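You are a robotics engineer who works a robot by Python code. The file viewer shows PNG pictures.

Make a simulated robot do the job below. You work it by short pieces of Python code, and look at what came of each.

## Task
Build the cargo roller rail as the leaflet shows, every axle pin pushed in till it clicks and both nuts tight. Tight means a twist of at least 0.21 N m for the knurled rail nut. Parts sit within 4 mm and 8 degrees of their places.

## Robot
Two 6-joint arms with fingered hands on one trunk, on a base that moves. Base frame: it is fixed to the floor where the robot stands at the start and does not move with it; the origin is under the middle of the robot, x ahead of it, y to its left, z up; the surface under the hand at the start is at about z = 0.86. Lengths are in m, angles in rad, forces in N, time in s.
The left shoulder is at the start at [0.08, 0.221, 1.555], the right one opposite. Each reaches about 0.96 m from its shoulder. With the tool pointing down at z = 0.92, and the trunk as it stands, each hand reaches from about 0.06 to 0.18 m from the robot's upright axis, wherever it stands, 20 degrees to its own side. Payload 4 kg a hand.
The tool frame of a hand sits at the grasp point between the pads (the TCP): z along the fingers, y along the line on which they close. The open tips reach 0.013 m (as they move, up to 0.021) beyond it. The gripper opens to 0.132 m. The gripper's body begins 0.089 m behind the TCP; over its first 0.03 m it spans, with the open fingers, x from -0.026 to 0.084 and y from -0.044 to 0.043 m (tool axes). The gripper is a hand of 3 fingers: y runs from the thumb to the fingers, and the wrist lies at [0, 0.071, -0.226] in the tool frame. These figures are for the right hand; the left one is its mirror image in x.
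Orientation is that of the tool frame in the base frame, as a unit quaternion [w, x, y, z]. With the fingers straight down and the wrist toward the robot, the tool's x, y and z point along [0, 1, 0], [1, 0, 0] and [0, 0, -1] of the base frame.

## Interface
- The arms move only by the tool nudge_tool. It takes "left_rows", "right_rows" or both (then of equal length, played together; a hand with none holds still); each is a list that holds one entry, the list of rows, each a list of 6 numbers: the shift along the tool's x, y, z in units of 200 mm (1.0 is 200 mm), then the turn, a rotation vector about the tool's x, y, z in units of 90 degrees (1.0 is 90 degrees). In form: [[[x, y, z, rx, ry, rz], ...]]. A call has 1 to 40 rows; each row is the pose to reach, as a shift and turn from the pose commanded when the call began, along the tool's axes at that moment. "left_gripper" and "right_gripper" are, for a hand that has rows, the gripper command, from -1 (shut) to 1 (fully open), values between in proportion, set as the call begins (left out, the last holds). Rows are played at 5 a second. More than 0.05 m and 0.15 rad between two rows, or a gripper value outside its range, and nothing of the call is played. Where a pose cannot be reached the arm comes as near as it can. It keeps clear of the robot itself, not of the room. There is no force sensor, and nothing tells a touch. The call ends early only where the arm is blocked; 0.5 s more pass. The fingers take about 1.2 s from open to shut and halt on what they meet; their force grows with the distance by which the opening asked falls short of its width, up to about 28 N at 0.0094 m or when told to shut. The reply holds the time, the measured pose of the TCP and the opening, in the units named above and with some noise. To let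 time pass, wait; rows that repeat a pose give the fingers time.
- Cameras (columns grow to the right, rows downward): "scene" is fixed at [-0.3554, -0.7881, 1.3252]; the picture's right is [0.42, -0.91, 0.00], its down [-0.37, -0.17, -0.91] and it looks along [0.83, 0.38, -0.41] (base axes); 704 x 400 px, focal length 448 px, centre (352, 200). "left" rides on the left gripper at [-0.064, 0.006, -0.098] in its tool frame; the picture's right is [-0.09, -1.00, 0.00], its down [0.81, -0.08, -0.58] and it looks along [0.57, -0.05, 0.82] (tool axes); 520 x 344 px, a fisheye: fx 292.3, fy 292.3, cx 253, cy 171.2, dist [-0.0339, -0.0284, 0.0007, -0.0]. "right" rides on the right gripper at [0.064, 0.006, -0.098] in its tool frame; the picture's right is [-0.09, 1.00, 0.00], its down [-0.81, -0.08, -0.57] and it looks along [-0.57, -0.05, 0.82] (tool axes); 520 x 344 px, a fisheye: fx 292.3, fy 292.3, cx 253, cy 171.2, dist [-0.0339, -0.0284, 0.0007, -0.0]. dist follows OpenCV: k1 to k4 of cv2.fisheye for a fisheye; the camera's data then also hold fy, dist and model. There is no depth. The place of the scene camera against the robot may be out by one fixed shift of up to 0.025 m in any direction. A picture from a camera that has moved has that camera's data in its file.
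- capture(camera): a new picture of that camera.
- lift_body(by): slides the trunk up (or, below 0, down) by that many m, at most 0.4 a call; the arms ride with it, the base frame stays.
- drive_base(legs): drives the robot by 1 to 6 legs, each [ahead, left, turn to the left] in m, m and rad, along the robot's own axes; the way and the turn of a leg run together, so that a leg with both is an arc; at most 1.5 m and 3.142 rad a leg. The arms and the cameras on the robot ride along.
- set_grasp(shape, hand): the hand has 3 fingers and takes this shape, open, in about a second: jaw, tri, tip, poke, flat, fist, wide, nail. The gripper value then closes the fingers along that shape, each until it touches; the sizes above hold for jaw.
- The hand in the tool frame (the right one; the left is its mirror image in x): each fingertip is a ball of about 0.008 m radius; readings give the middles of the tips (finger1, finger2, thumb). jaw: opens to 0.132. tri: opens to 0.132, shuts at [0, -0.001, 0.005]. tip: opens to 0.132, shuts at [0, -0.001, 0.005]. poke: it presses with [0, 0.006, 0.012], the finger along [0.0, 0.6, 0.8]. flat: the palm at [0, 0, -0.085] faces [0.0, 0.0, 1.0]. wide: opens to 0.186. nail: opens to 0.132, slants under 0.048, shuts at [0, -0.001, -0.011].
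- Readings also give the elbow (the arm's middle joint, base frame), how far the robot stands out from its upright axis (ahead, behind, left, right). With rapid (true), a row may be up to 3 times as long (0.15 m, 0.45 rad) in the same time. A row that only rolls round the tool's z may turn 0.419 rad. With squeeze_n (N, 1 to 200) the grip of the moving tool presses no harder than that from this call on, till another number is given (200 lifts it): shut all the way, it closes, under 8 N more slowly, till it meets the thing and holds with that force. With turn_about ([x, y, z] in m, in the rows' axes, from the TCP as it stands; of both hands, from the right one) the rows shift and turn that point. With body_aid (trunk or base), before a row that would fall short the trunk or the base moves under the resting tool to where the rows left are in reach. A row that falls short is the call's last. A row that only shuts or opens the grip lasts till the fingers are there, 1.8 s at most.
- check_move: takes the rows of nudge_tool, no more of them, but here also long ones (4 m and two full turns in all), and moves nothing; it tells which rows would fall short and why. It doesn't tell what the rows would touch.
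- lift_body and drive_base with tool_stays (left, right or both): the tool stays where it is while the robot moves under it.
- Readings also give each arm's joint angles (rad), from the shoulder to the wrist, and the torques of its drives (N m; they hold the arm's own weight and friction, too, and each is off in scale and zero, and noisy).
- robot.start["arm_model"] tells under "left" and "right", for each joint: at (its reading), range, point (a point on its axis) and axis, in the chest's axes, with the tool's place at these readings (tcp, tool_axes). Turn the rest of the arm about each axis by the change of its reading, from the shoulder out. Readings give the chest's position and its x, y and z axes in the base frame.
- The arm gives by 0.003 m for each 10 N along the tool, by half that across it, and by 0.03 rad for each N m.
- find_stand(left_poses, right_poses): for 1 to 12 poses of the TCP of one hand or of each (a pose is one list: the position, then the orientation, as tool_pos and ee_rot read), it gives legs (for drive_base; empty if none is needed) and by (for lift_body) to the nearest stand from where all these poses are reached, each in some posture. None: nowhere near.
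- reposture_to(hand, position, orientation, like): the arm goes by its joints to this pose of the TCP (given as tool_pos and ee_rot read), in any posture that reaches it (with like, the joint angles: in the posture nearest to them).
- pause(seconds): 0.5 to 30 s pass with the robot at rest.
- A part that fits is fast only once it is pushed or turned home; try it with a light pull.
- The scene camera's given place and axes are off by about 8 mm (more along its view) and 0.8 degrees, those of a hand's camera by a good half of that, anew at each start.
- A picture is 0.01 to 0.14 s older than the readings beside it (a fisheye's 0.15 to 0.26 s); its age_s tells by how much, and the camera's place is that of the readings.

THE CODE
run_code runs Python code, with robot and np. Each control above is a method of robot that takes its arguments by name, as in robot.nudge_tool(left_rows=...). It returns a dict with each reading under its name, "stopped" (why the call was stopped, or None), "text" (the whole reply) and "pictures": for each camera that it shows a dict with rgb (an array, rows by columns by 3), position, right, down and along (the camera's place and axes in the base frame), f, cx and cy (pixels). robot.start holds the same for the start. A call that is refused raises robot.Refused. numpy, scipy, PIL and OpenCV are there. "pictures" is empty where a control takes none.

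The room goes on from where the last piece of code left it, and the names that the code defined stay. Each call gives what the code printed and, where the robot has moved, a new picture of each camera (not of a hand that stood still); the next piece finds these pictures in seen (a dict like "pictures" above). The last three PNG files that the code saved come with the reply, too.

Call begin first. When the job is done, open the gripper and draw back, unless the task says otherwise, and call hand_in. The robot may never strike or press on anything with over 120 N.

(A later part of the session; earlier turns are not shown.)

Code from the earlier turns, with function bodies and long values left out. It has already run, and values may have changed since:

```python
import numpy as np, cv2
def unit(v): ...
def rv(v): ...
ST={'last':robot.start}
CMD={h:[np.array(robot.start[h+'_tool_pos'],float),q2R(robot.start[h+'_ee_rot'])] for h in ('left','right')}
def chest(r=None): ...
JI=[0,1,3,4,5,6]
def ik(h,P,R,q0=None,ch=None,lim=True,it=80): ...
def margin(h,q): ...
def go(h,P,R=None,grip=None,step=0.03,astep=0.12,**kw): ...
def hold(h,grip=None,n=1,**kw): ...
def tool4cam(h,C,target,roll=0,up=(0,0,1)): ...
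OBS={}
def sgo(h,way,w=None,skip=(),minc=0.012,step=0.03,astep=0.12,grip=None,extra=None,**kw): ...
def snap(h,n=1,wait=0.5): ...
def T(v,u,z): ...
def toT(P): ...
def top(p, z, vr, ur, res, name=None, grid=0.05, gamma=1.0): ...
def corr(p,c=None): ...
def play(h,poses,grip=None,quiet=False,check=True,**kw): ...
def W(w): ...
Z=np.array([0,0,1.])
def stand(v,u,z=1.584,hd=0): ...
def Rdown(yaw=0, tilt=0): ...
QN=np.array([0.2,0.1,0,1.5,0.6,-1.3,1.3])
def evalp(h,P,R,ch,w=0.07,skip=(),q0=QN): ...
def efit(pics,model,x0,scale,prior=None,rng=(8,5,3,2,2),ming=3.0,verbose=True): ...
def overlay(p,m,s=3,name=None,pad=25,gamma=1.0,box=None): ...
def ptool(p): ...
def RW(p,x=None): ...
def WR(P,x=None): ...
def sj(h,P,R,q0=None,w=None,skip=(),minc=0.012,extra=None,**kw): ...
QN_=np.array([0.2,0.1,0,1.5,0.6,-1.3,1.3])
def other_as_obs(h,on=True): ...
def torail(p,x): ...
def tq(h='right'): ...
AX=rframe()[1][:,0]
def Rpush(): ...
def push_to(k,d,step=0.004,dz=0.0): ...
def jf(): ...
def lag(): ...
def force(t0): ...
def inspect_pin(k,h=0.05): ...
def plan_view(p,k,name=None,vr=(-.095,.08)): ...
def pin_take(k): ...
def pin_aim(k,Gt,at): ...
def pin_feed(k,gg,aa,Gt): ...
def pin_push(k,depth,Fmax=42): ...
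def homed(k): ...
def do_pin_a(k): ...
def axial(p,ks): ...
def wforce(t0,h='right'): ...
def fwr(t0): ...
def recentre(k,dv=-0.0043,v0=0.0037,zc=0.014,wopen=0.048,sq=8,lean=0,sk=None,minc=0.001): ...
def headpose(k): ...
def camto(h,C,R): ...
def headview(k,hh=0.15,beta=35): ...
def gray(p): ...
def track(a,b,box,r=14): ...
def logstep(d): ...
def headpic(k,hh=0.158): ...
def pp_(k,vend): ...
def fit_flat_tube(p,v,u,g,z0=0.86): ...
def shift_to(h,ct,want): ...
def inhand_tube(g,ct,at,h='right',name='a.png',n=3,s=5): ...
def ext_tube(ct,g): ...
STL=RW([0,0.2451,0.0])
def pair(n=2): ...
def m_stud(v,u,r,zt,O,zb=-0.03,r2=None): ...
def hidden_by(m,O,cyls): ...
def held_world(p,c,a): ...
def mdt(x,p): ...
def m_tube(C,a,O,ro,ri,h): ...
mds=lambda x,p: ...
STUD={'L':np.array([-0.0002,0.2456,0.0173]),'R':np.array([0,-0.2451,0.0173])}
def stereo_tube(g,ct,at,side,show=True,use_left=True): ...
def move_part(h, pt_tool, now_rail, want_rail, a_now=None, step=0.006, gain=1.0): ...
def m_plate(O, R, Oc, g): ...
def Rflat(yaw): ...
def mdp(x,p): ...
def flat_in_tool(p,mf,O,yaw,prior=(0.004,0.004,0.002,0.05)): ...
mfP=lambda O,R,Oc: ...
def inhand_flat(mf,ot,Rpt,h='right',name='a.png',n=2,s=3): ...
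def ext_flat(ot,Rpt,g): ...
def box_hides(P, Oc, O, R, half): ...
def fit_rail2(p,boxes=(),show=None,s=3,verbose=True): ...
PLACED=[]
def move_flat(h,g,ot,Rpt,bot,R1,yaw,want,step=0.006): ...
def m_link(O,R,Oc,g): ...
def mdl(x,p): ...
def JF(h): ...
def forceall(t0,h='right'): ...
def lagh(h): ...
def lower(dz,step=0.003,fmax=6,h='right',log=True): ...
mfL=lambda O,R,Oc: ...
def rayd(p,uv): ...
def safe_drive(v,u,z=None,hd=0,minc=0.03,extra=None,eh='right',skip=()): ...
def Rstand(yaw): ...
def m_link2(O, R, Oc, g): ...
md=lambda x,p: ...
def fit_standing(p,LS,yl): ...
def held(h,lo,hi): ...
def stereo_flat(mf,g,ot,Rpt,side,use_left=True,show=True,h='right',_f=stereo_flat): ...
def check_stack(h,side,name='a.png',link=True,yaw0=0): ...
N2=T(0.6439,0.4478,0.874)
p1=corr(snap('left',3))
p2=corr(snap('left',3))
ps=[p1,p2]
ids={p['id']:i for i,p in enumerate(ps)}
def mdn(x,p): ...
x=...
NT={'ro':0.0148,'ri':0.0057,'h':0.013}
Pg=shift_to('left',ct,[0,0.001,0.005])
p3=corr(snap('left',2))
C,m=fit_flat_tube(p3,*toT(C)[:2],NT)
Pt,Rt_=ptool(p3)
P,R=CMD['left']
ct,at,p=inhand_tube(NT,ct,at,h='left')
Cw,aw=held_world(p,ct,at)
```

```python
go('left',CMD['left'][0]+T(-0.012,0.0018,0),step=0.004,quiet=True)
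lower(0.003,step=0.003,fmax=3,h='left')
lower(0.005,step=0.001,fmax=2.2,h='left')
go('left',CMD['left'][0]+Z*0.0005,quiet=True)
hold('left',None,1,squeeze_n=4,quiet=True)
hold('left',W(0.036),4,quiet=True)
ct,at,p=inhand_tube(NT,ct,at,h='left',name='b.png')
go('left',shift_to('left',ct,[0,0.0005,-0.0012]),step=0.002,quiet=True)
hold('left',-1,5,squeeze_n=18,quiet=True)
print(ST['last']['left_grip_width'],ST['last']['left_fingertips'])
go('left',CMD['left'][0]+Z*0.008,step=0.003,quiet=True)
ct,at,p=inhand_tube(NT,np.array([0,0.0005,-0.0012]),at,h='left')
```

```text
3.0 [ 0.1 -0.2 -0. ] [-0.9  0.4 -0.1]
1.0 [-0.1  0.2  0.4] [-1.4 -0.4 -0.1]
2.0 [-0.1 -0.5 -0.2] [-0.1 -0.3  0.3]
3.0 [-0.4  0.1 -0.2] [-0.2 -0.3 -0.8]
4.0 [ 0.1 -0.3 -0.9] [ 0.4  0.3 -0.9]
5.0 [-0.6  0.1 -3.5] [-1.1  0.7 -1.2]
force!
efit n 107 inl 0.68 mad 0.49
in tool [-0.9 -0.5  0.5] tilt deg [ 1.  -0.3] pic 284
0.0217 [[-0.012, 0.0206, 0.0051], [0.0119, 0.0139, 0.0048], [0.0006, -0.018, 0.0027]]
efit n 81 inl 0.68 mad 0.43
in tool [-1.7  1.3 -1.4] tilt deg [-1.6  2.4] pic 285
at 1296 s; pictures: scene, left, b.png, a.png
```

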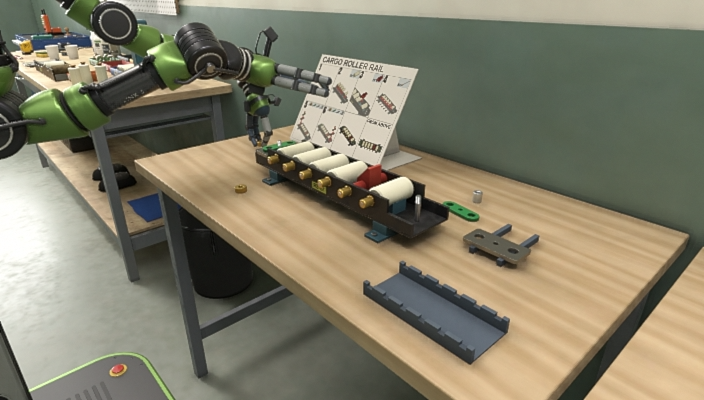

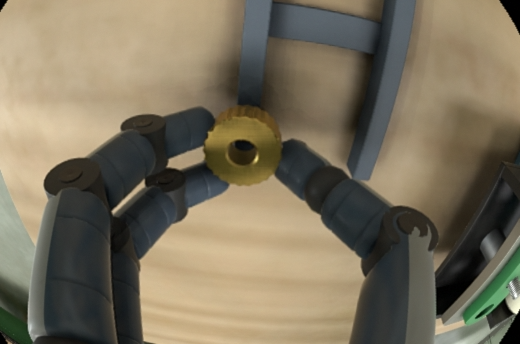

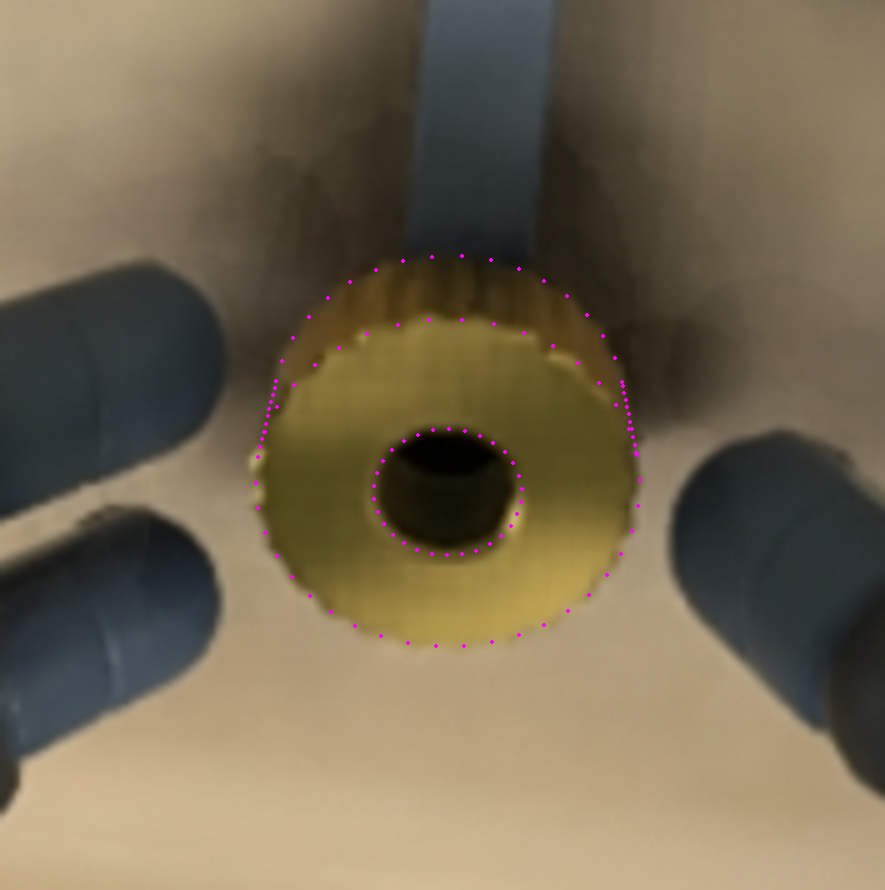

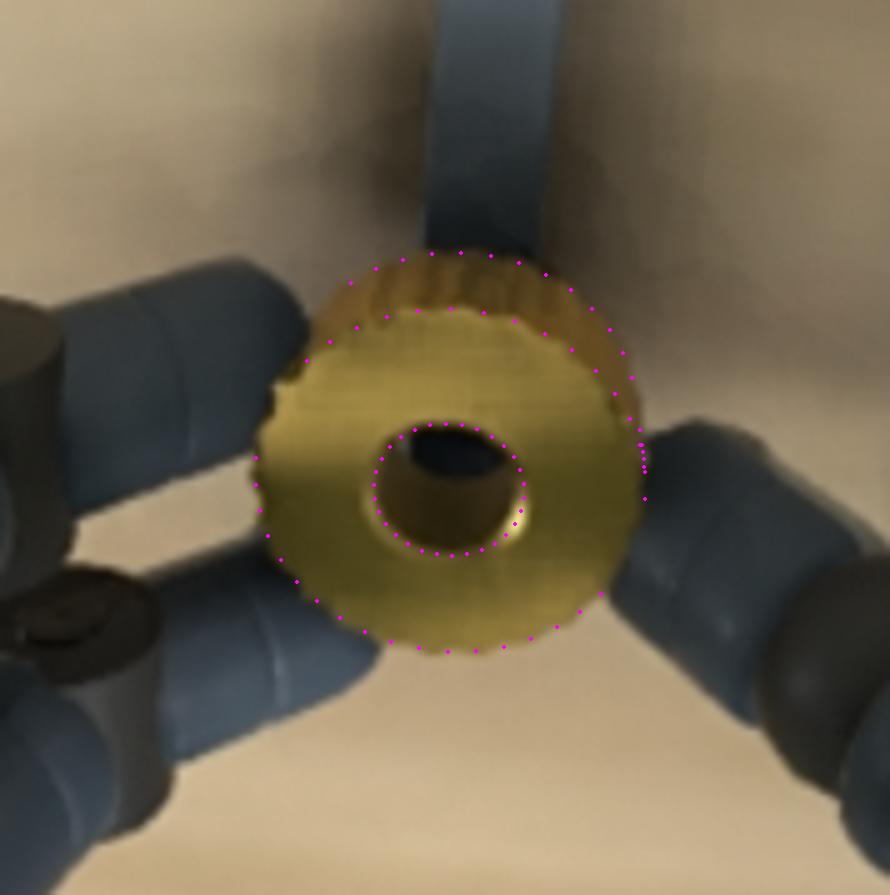

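```python
def tipcirc(h):
    t=np.array(ST['last'][h+'_fingertips']); A=2*(t[1:,:2]-t[0,:2]); b=(t[1:,:2]**2).sum(1)-(t[0,:2]**2).sum()
    c=np.linalg.solve(A,b); return np.round(c*1000,1),round(np.linalg.norm(t[0,:2]-c)*1000,1)
print(tipcirc('left'))
go('left',CMD['left'][0]-Z*0.006+T(0,-0.0008,0),step=0.003,quiet=True)
lower(0.004,step=0.001,fmax=2.0,h='left')
go('left',CMD['left'][0]+Z*0.0005,quiet=True)
hold('left',None,1,squeeze_n=4,quiet=True)
hold('left',W(0.036),4,quiet=True)
ct,at,p=inhand_tube(NT,ct,at,h='left',name='b.png')
go('left',shift_to('left',ct,[0.0012,0.0005,-0.0012]),step=0.002,quiet=True)
hold('left',-1,5,squeeze_n=14,quiet=True)
print(ST['last']['left_grip_width'],ST['last']['left_fingertips'],tipcirc('left'))
go('left',CMD['left'][0]+Z*0.005,step=0.003,quiet=True)
ct,at,p=inhand_tube(NT,np.array([0.001,0.0005,-0.0012]),at,h='left')
hold('left',None,40,quiet=True)
ct,at,p=inhand_tube(NT,ct,at,h='left'); print(ST['last']['left_fingertips'],tipcirc('left'))
```

```text
(array([-4.4,  1.7]), np.float64(20.3))
1.0 [-0.   0.  -0.3] [-1.7 -0.6 -0.4]
2.0 [-0.2  0.6 -0.7] [-1.8 -0.5 -1.3]
3.0 [ 0.4  0.3 -1.4] [-0.9 -1.4 -0.3]
4.0 [-0.1 -0.2 -4.5] [-1.1 -1.5 -1. ]
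force!
efit n 107 inl 0.67 mad 0.58
in tool [-2.   0.6 -2.8] tilt deg [0.5 0.3] pic 286
0.0207 [[-0.0119, 0.0218, 0.0059], [0.0124, 0.0181, 0.0047], [0.0002, -0.0181, 0.0044]] (array([-2.3,  2.9]), np.float64(21.2))
efit n 81 inl 0.77 mad 0.34
in tool [ 1.   2.6 -1. ] tilt deg [0.3 1.4] pic 287
efit n 82 inl 0.80 mad 0.43
in tool [ 0.9  2.1 -1.1] tilt deg [-1.3  1.8] pic 288
[[-0.0128, 0.0224, 0.005], [0.0124, 0.0181, 0.0047], [0.0002, -0.0181, 0.0044]] (array([-3.1,  3.2]), np.float64(21.5))
at 1315 s; pictures: scene, left, b.png, a.png
```

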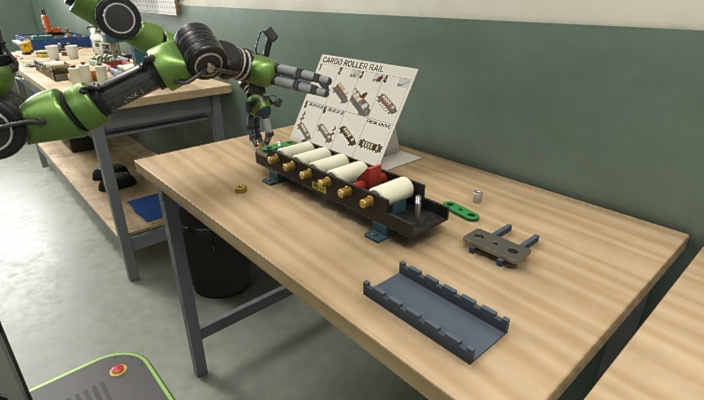

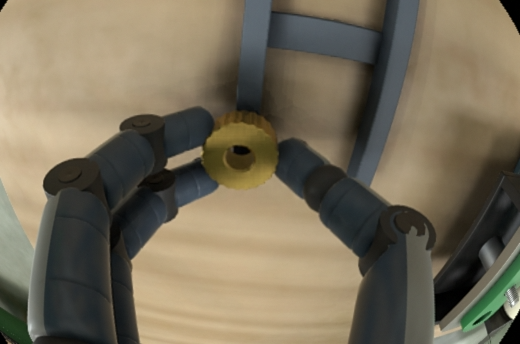

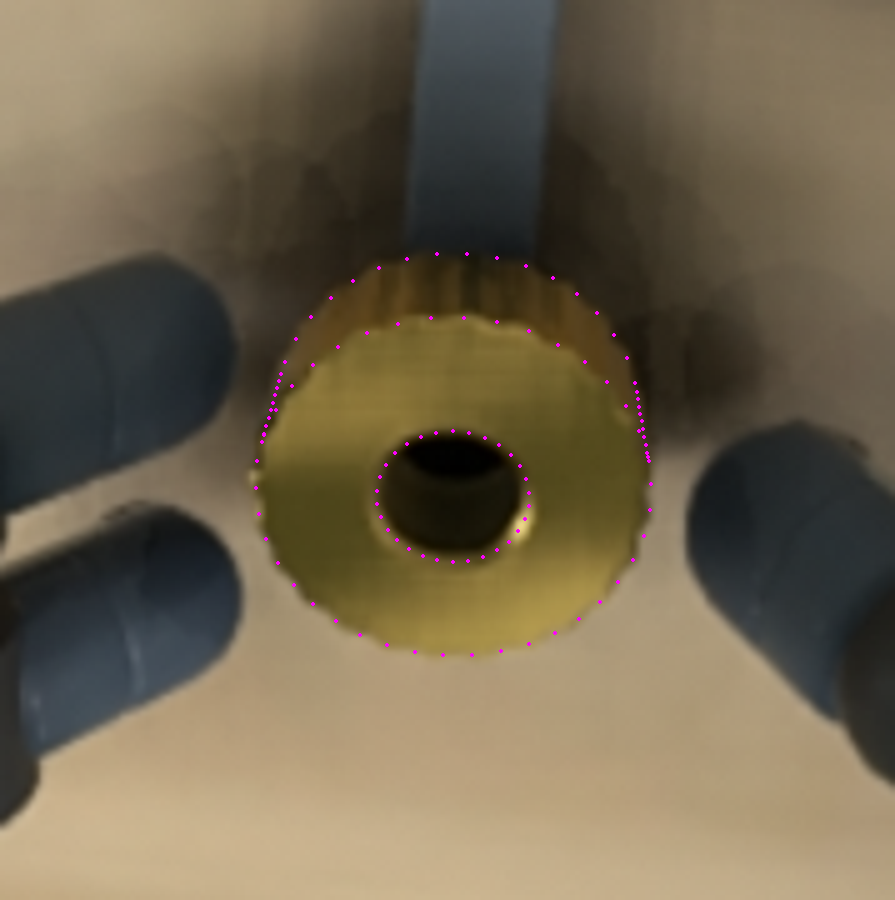

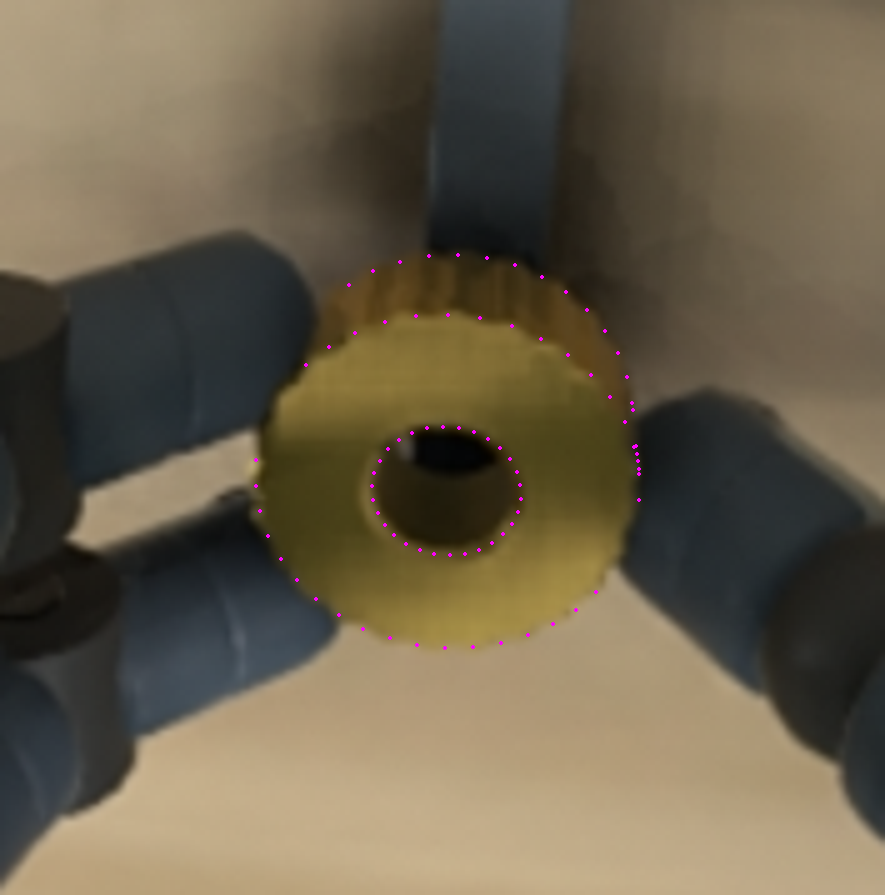

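```python
P,R=CMD['left']
sgo('left',[(P+Z*0.03+T(-0.02,0.02,0),R),(T(0.63,0.38,1.0),Rdown(180))],w=0.025,step=0.015,minc=0.002,quiet=True); held('left',0.016,0.03)
def yawrange(h,P,st,q0,y0,mm=0.15,w=0.04):
    ch=stand(*st); out=[]
    for sg in (-1,1):
        q=np.array(q0,float); last=None
        for y in range(0,140,5):
            q2,e=ik(h,P,Rdown(y0+sg*y),q,ch)
            if e>0.001 or margin(h,q2)<mm or (y>0 and np.abs(q2-q).max()>0.3): break
            q=q2; last=(y0+sg*y,np.round(q[JI],2))
        out.append(last)
    return out
for st in [(0.0,-0.05,1.5),(0.0,0.05,1.5),(-0.03,0.0,1.5),(-0.04,0.0,1.48),(0.0,0.0,1.54),(0.03,0.0,1.56),(0.0,0.15,1.53)]:
    print(st,yawrange('left',STL+Z*0.025,st,QN_,200))
```

```text
clear left [('plateL', (0.011, 0, 18)), ('table', (0.026, 0, 18)), ('bwl', (0.088, 0, 24)), ('plL', (0.093, 0, 24))] n 10 ikerr 0.0000 margin 0.30 q [-0.05  0.5   1.3   0.7  -1.71  1.75]
(0.0, -0.05, 1.5) [(165, array([ 0.07,  0.56,  1.06,  0.68, -1.82,  1.35])), (250, array([-0.01,  0.3 ,  1.47,  0.24, -1.11,  2.77]))]
(0.0, 0.05, 1.5) [(150, array([-0.12,  0.63,  0.93,  0.66, -1.83,  1.25])), (240, array([-0.19,  0.34,  1.41,  0.24, -1.09,  2.77]))]
(-0.03, 0.0, 1.5) [(140, array([-0.04,  0.81,  0.6 ,  0.56, -1.85,  0.95])), (245, array([-0.1 ,  0.4 ,  1.32,  0.25, -1.06,  2.76]))]
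(-0.04, 0.0, 1.48) [(145, array([-0.04,  0.82,  0.66,  0.6 , -1.85,  1.06])), (245, array([-0.1 ,  0.43,  1.33,  0.24, -1.1 ,  2.77]))]
(0.0, 0.0, 1.54) [(135, array([-0.05,  0.73,  0.64,  0.52, -1.85,  0.86])), (245, array([-0.1 ,  0.31,  1.34,  0.25, -0.99,  2.74]))]
(0.03, 0.0, 1.56) [(140, array([-0.05,  0.58,  0.84,  0.56, -1.85,  0.96])), (245, array([-0.11,  0.22,  1.4 ,  0.25, -0.97,  2.74]))]
(0.0, 0.15, 1.53) [(135, array([-0.29,  0.96,  0.21,  0.6 , -1.56,  0.95])), (235, array([-0.37,  0.42,  1.19,  0.19, -0.94,  2.84]))]
at 1317 s; pictures: scene, left
```

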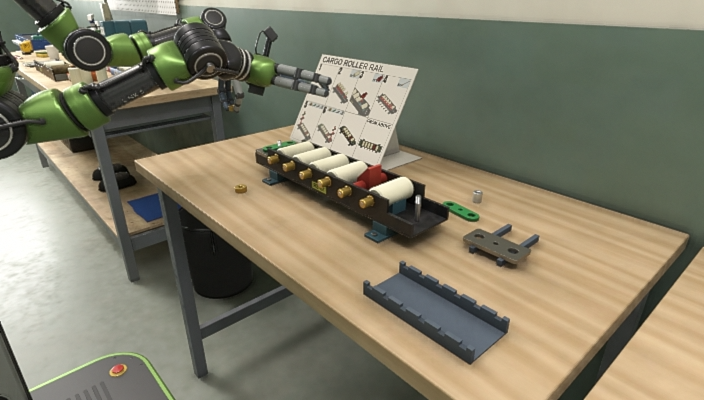

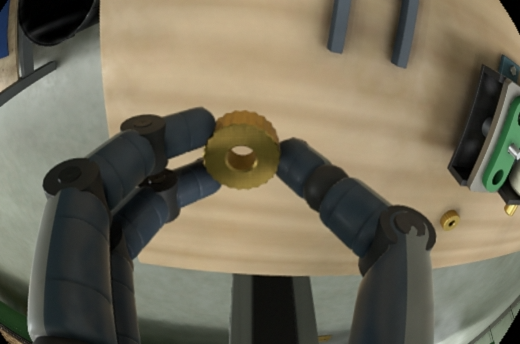

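```python
safe_drive(0.0,0.0,1.53); held('left',0.016,0.03)
sgo('left',[(STL+Z*0.055,Rdown(180))],w=0.025,step=0.015,minc=0.015,quiet=True)
ct,at,p=inhand_tube(NT,ct,at,h='left')
other_as_obs('left',True)
PR,RR_=tool4cam('right',RW([-0.21,0.245-0.125,0.065]),STL+Z*0.015,-40,up=Z)
print(evalp('right',PR,RR_,chest(),w=0.132,q0=QN))
sj('right',PR,RR_,q0=QN,w=0.132,minc=0.02)
other_as_obs('left',False)
def stereo_tube(g,ct,at,side,show=True,use_left=True,h='right',verbose=False):
    o='left' if h=='right' else 'right'
    pr=corr(snap(h,2)); ps=[pr]
    if use_left: ps.append(corr(snap(o,2)))
    pp=[torail(p,fit_rail2(p,PLACED,verbose=verbose)) for p in ps]
    Cw,aw=held_world(pr,ct,at); off=pp[0]['position']-pr['position']; Cw=Cw+off
    def mdt(x,p):
        a=unit(np.array([x[3],x[4],1.0])); return m_tube(x[:3],a,p['position'],g['ro'],g['ri'],g['h'])
    s=STUD[side]
    for sel in ([pp[:1],pp] if use_left else [pp]):
        xt=efit(sel,mdt,np.r_[Cw,aw[:2]/aw[2]],[0.001]*3+[0.02]*2,prior=[0.002]*3+[0.05]*2,rng=(4,3,2,1.5),verbose=verbose)
        a=unit(np.array([xt[3],xt[4],1.0]))
        top_,bot_=WR(xt[:3]),WR(xt[:3]-a*g['h'])
        print(len(sel),'top-stud',np.round((top_-s)*1000,1),'bottom-stud',np.round((bot_-s)*1000,1),'tilt',np.round(np.degrees(toT(a)[:2]),1))
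    Pt,Rt_=ptool(pr); ct=Rt_.T@(xt[:3]-off-Pt); at=Rt_.T@a
    if show:
        cy=[(xt[:3]-a*(g['h']+0.001),xt[:3]+a*0.001,g['ro']+0.001)]
        for p,nm in zip(pp,'ab'):
            overlay(p,hidden_by(m_stud(s[0],s[1],0.005,s[2],p['position'],zb=0.004),p['position'],cy)+mdt(xt,p),6 if nm=='a' else 9,nm+'.png',pad=25,gamma=0.8)
    return top_,bot_,ct,at,a
top_,bot_,ct,at,a=stereo_tube(NT,ct,at,'L',h='left',verbose=True)
```

```text
drive clearance 0.035
base [ 0.001 -0.001  0.137  1.529] R [ 0.5638 -0.3817  1.1677] L [0.6298 0.1236 1.0304]
clear left [('studL', (0.026, 3, 18)), ('lkL', (0.037, 3, 18)), ('R0', (0.042, 3, 18)), ('plL', (0.046, 3, 18))] n 4 ikerr 0.0000 margin 0.32 q [-0.02  0.49  1.18  0.7  -1.64  1.65]
efit n 81 inl 0.69 mad 0.50
in tool [ 0.7  1.6 -0.7] tilt deg [-1.6  0.9] pic 289
(array([-0.24,  0.07,  1.01,  1.53, -1.1 , -1.24]), np.float64(0.91), 0.033)
clear right [('nut1', (0.033, 16, 24)), ('H0', (0.037, 14, 18)), ('table', (0.041, 16, 34)), ('fw', (0.047, 14, 18))] n 17 ikerr 0.0000 margin 0.42 q [-0.24  0.07  1.01  1.53 -1.1  -1.24]
right t1328 P [ 0.506  -0.1382  0.978 ] err mm [1.3 0.1 1.6] deg [-0.1 -0.2  0. ] w 0.1311 q [-0.24  0.06  1.03  1.53 -1.1  -1.23]
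efit n 98 inl 0.93 mad 0.25
rail seen - model [-0.1 -1.1  0.4  1.4]
efit n 84 inl 0.94 mad 0.20
rail seen - model [-0.8  0.8 -1.  -0.6]
efit n 82 inl 0.72 mad 0.52
1 top-stud [ 3.9  1.1 37.6] bottom-stud [ 3.7  0.9 25.6] tilt [1. 1.]
efit n 126 inl 0.65 mad 0.47
2 top-stud [ 4.6  1.3 39. ] bottom-stud [ 4.4  1.  27. ] tilt [1.1 1.4]
at 1329 s; pictures: scene, right, left, a.png, b.png
```

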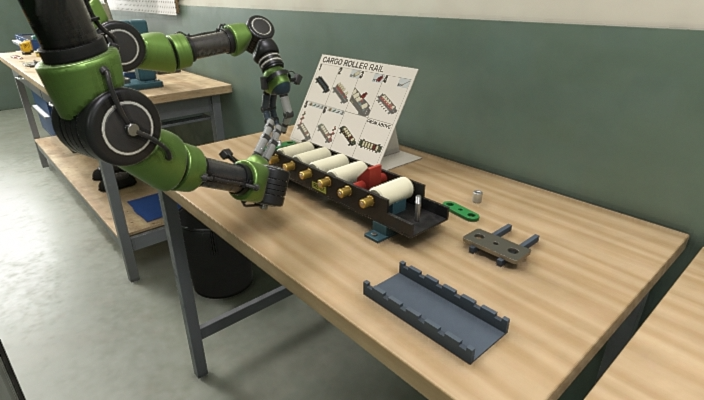

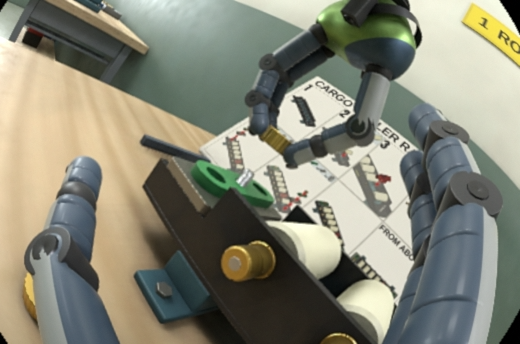

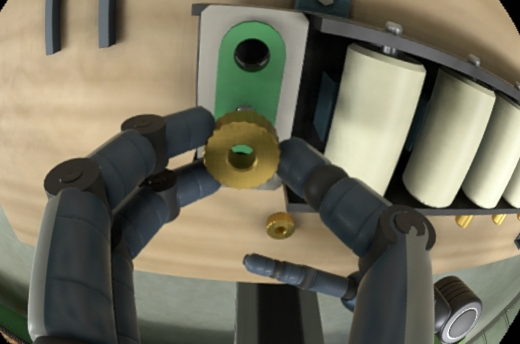

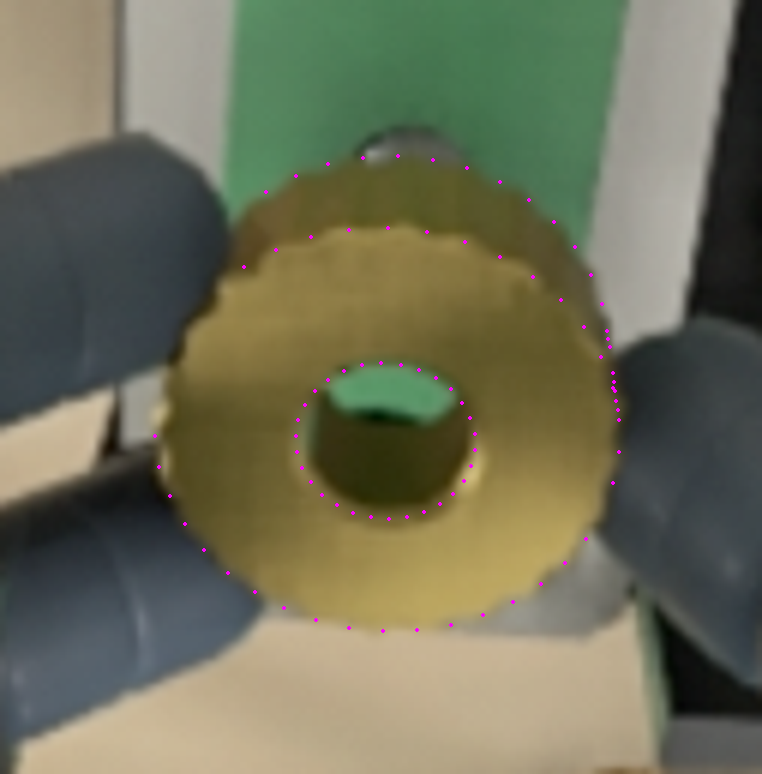

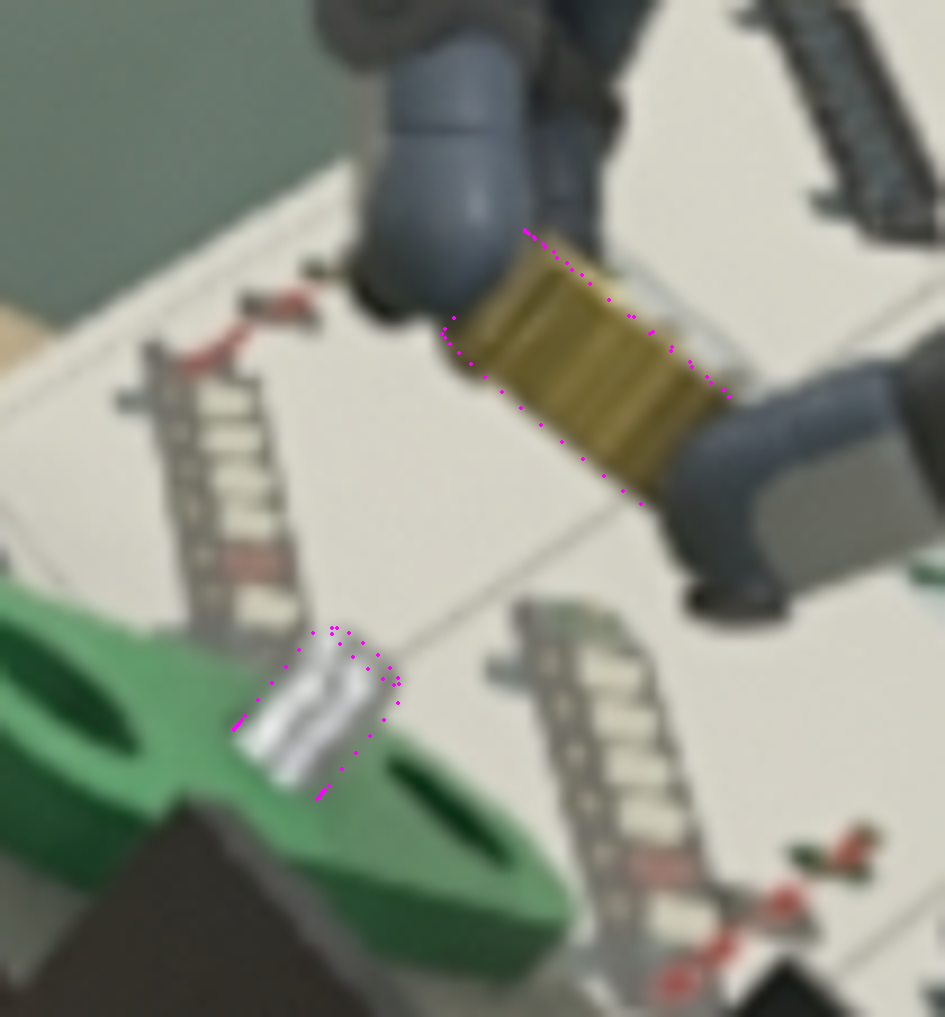

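```python
NT.update(h=0.0127,ro=0.0146,ri=0.0056)
def spin(h,pt,deg,dz=0.0,astep=0.12,shift=np.zeros(3),**kw):
    # turn about the vertical through the tool point pt; deg<0 is clockwise from above
    P,R=CMD[h]; X=P+R@pt; n=max(1,int(np.ceil(abs(np.radians(deg))/astep))); ps=[]
    for i in range(1,n+1):
        Rn=rv(Z*np.radians(deg)*i/n)@R; ps.append((X+(Z*dz+shift)*i/n-Rn@pt,Rn))
    return play(h,ps,quiet=True,**kw)
bt=ct-at*NT['h']
move_part('left',bt,bot_,STUD['L']+[0,0,0.004],a)
top_,bot_,ct,at,a=stereo_tube(NT,ct,at,'L',h='left',show=False)
bt=ct-at*NT['h']; print(bt)
move_part('left',bt,bot_,STUD['L']+[0,0,0.003],a)
spin('left',bt,-30)
top_,bot_,ct,at,a=stereo_tube(NT,ct,at,'L',h='left',show=False)
spin('left',bt,45)
top_,bot_,ct,at,a=stereo_tube(NT,ct,at,'L',h='left',show=False)
spin('left',bt,45)
top_,bot_,ct,at,a=stereo_tube(NT,ct,at,'L',h='left')
print(ct,at,ST['last']['left_joint angles'])
```

```text
1 top-stud [-0.1  0.3 16.6] bottom-stud [-0.4 -0.   3.9] tilt [1.4 1.4]
2 top-stud [ 0.2  0.1 17. ] bottom-stud [0.1 0.1 4.3] tilt [0.6 0.1]
[0.0003 0.0018 0.0108]
1 top-stud [-1.4 -1.4 13.9] bottom-stud [-1.6 -1.6  1.2] tilt [0.7 0.8]
2 top-stud [-1.4 -1.4 14. ] bottom-stud [-1.7 -1.6  1.3] tilt [1.3 1.2]
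1 top-stud [-0.8  0.7 14.6] bottom-stud [-0.9  0.3  1.9] tilt [0.5 1.8]
2 top-stud [-0.5  0.8 15.3] bottom-stud [-0.6  0.7  2.6] tilt [0.1 0.4]
1 top-stud [-2.1  2.  15.3] bottom-stud [-1.9  1.7  2.6] tilt [-1.1  1.5]
2 top-stud [-2.1  2.1 15.5] bottom-stud [-1.8  1.7  2.8] tilt [-1.4  1.5]
[-0.      0.0023 -0.0021] [-0.0379  0.0581 -0.9976] [-0.112, 0.298, 0.0, 1.41, 0.269, -1.082, 2.663]
at 1341 s; pictures: scene, left, a.png, b.png
```

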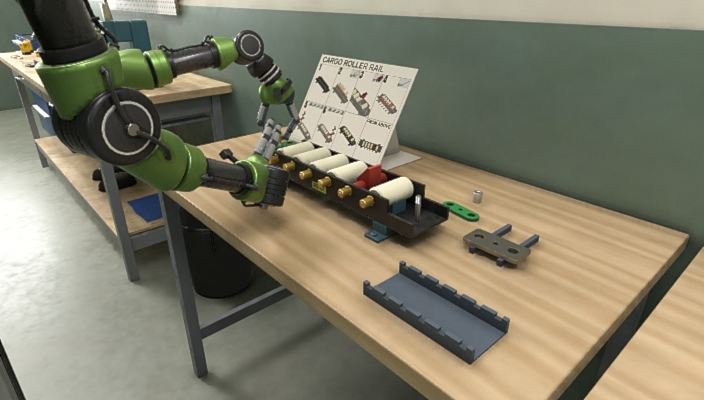

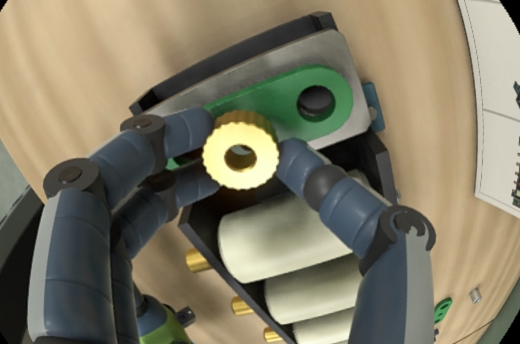

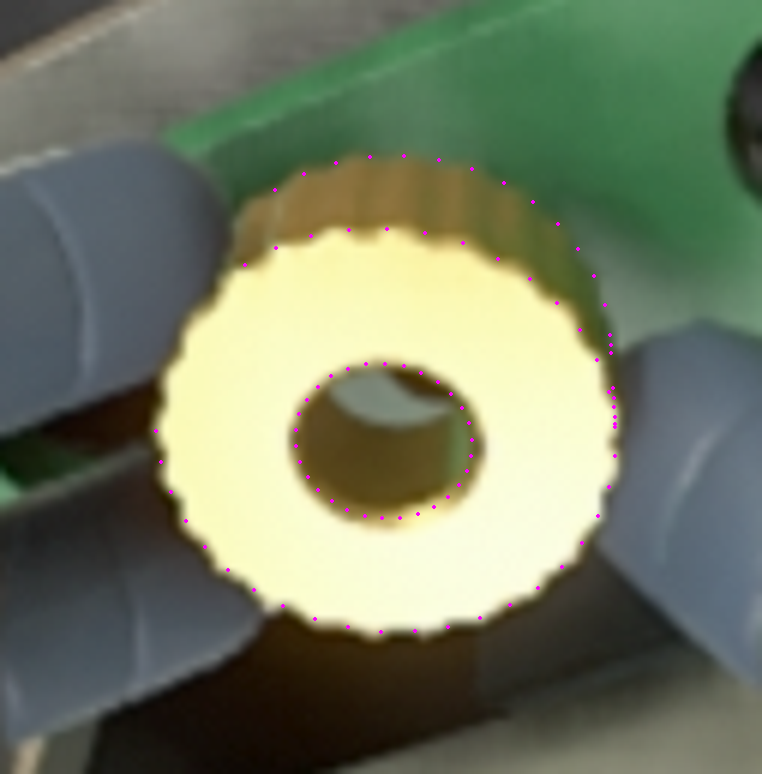

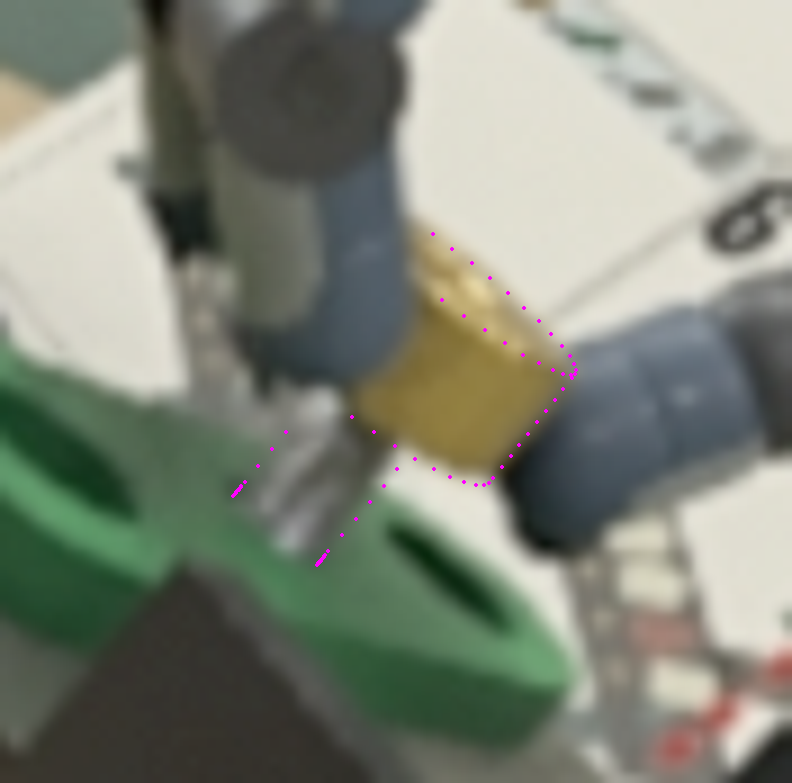

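```python
bt=ct-at*NT['h']
move_part('left',bt,bot_,STUD['L']+[0,0,0.0025],a,gain=0.6)
top_,bot_,ct,at,a=stereo_tube(NT,ct,at,'L',h='left',show=False)
if np.abs((bot_-STUD['L'])[:2]).max()>0.0005:
    move_part('left',ct-at*NT['h'],bot_,STUD['L']+[0,0,0.0015])
    top_,bot_,ct,at,a=stereo_tube(NT,ct,at,'L',h='left',show=False)
T0=tq('left')
lower(0.008,step=0.001,fmax=4,h='left')
top_,bot_,ct2,at2,a=stereo_tube(NT,ct,at,'L',h='left')
print(ct,ct2)
```

```text
1 top-stud [-1.2 -0.9 15.6] bottom-stud [-1.2 -0.9  2.9] tilt [-0.1  0.2]
2 top-stud [-1.1 -0.7 15.8] bottom-stud [-1.1 -0.8  3.1] tilt [-0.2  0.3]
1 top-stud [ 0.3  0.8 14. ] bottom-stud [0.4 0.8 1.3] tilt [-0.2 -0.1]
2 top-stud [ 0.3  0.8 13.9] bottom-stud [0.4 0.8 1.2] tilt [-0.3 -0.3]
1.0 [ 0.9 -0.3 -1.3] [-1.9  2.  -1.9]
2.0 [ 1.4  1.2 -1.8] [-0.6  0.9 -0.8]
3.0 [ 0.8  0.8 -3.2] [-0.6  1.1 -1.5]
4.0 [ 0.4  1.8 -0.7] [-1.1  1.3  0.3]
5.0 [ 1.6  3.  -1.3] [-1.   1.2 -0.5]
6.0 [ 1.7  3.7 -1.9] [-0.9  0.8 -0.7]
7.0 [ 1.9  4.4 -1.9] [-1.2  2.4 -1.7]
8.0 [1.7 5.4 0.1] [-0.9  1.3 -2.1]
1 top-stud [-0.3 -0.7  6.1] bottom-stud [ 0.1 -1.  -6.6] tilt [-2.1  1.1]
2 top-stud [-0.3 -0.5  6.4] bottom-stud [ 0.1 -0.7 -6.3] tilt [-1.7  0.7]
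[ 0.0001  0.0026 -0.002 ] [ 0.0002  0.0026 -0.0024]
at 1349 s; pictures: scene, left, a.png, b.png
```

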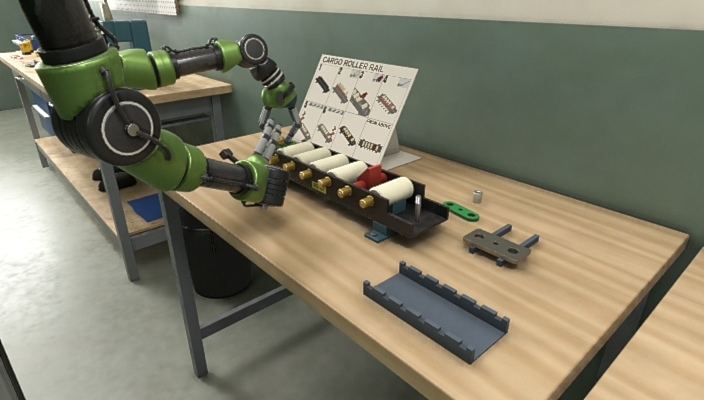

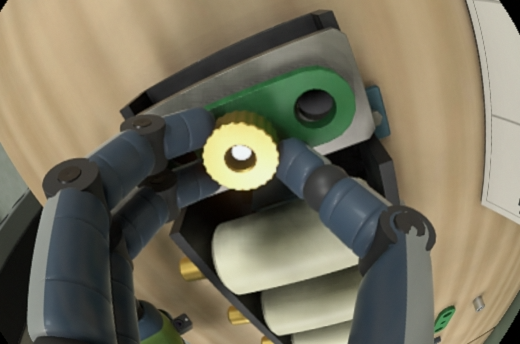

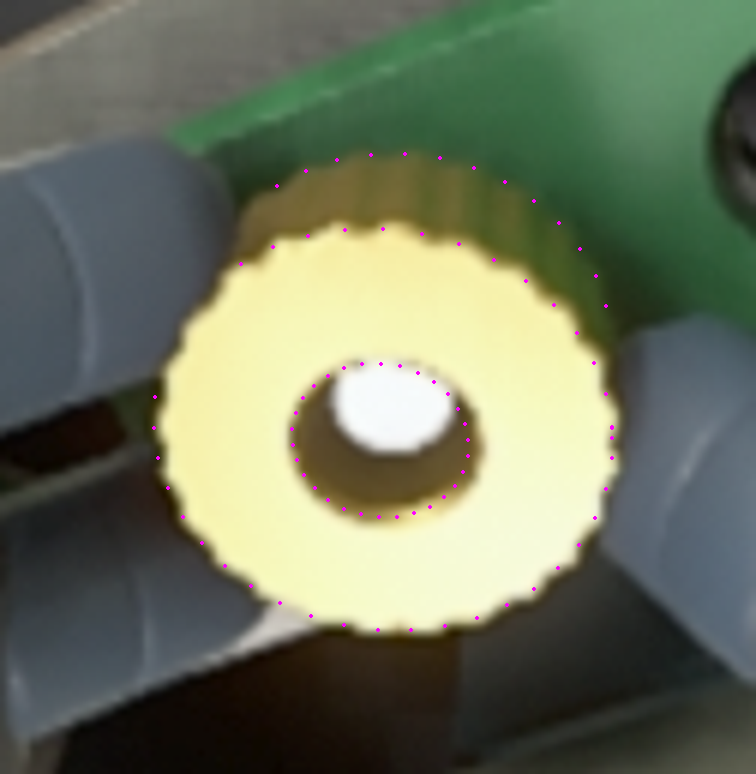

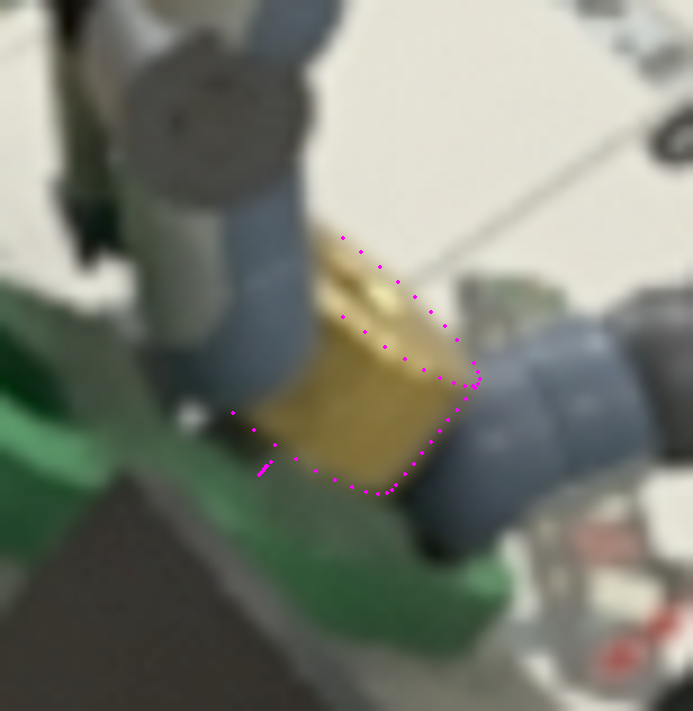

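```python
def wrench(t0,h,n=1):
    J=JF(h); d=tq(h)-t0; sg=np.array([0.6,0.8,0.5,0.06,0.06,0.06])
    pr=np.array([20,20,20,0.3,0.3,1.0])
    A=np.r_[J/sg[:,None],np.diag(1/pr)]; b=np.r_[d/sg,np.zeros(6)]
    w=np.linalg.lstsq(A,b,rcond=None)[0]
    return np.round(toT(w[:3]),1),np.round(toT(w[3:]),2)
print(np.round(JF('left'),3))
print(np.round(tq('left')-T0,2),wrench(T0,'left'))
go('left',CMD['left'][0]+T(0,-0.001,0),quiet=True)
print(np.round(tq('left')-T0,2),wrench(T0,'left'))
for i in range(6):
    go('left',CMD['left'][0]-Z*0.0007,quiet=True)
    F,M=wrench(T0,'left'); print(i,np.round(tq('left')-T0,2),F,M,forceall(T0,'left'))
    if F[2]<-4: break
top_,bot_,ct2,at2,a=stereo_tube(NT,ct,at,'L',h='left')
print(ct,ct2)
```

```text
[[ 0.298  0.47   0.    -0.001  0.001  1.   ]
 [ 0.494 -0.291  0.557 -0.508 -0.861 -0.   ]
 [ 0.198 -0.117  0.403 -0.508 -0.861 -0.   ]
 [-0.12  -0.2    0.017 -0.856  0.505 -0.107]
 [ 0.199 -0.107  0.057 -0.515 -0.82   0.249]
 [-0.073 -0.053 -0.003 -0.378  0.478  0.793]]
[ 3.65  0.85  0.14 -1.44  0.18 -0.5 ] (array([1.4, 6.2, 0.4]), array([-0.03,  0.06,  0.03]))
[ 2.6   0.28 -0.01 -1.47  0.26 -0.4 ] (array([ 1.5,  4.9, -0.5]), array([ 0.25, -0.02,  0.23]))
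0 [ 2.45  0.21 -1.21 -1.08  0.12 -0.4 ] [ 2.3  4.1 -2.7] [ 0.03  0.17 -0.01] [ 1.9  4.2 -2.5]
1 [ 2.07 -0.18 -1.26 -1.09  0.08 -0.39] [ 2.   3.8 -2.9] [0.12 0.13 0.02] [ 1.8  4.  -2.8]
2 [ 1.91 -1.02 -1.72 -0.94  0.16 -0.42] [ 2.7  3.3 -4.8] [ 0.04  0.09 -0.08] [ 2.5  3.3 -4.7]
1 top-stud [-0.4 -0.6  6. ] bottom-stud [-0.  -0.8 -6.7] tilt [-1.4  1.2]
2 top-stud [-0.4 -0.5  6.1] bottom-stud [-0.  -0.7 -6.6] tilt [-1.5  0.7]
[ 0.0001  0.0026 -0.002 ] [ 0.0001  0.0027 -0.0027]
at 1351 s; pictures: scene, a.png, b.png
```

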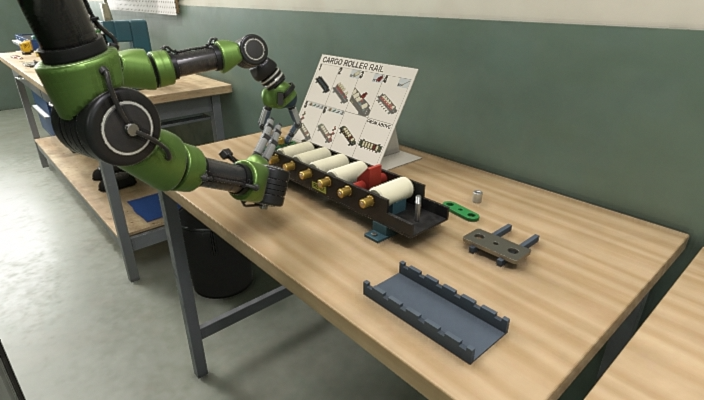

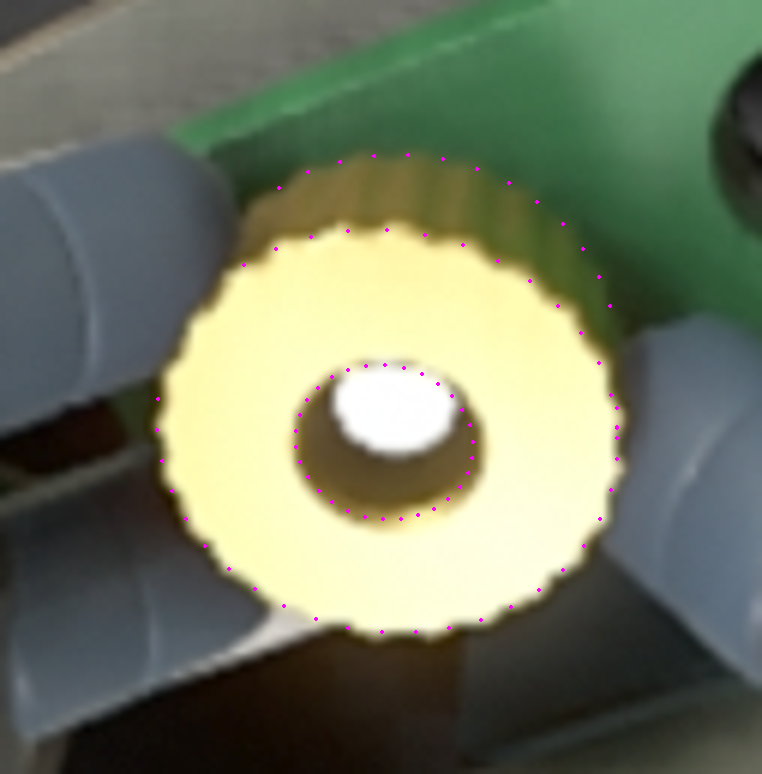

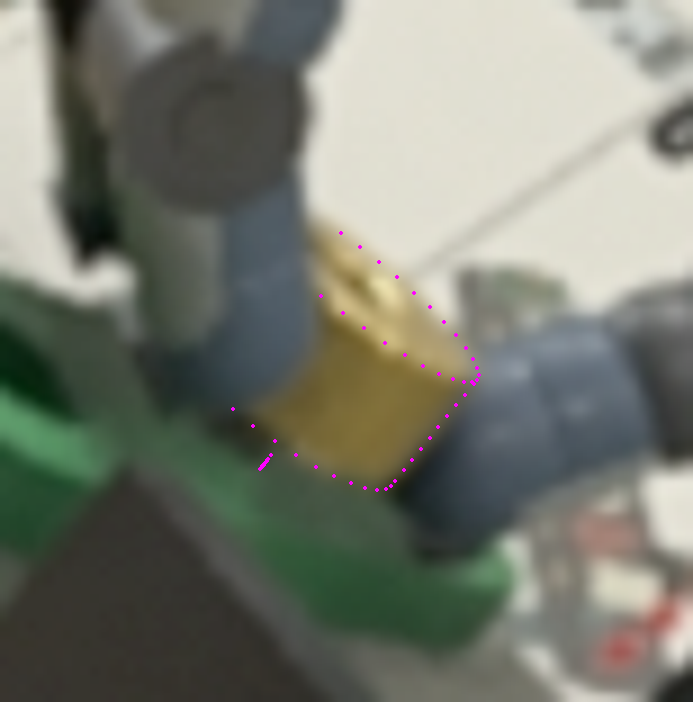

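```python
ct=ct2; bt=ct-at*NT['h']/2
def yawof(h): 
    x=toT(CMD[h][1][:,0]); return np.degrees(np.arctan2(x[1],x[0]))%360
def tq_model_free(h): return tq(h)
for i in range(4):
    spin('left',bt,-20,dz=-0.0001,astep=0.1)
    print('yaw %.0f'%yawof('left'),np.round(tq('left'),2),lagh('left'),ST['last']['left_grip_width'])
top_,bot_,ct2,at2,a=stereo_tube(NT,ct,at,'L',h='left')
print(ct,ct2)
```

```text
yaw 220 [ 1.45 22.8   6.73 -0.16  0.76 -0.59] [-0.1  1.2 -2.4] 0.0218
yaw 200 [ 1.22 23.63  6.6   0.25  0.69 -0.64] [ 0.6 -0.3 -3.4] 0.0216
yaw 180 [-1.03 26.22  7.05  1.45  0.65 -0.75] [ 1.  -0.7 -2.2] 0.0216
yaw 160 [-2.67 25.42  5.99  1.27  0.66 -0.84] [ 1.6 -1.3 -1.4] 0.0218
1 top-stud [-0.5 -0.1  5.1] bottom-stud [-0.8 -0.5 -7.6] tilt [1.5 1.8]
2 top-stud [-0.1 -0.2  5.8] bottom-stud [-0.4 -0.5 -6.9] tilt [1.1 1.4]
[ 0.0001  0.0027 -0.0027] [-0.0004  0.0035 -0.0042]
at 1358 s; pictures: scene, left, a.png, b.png
```

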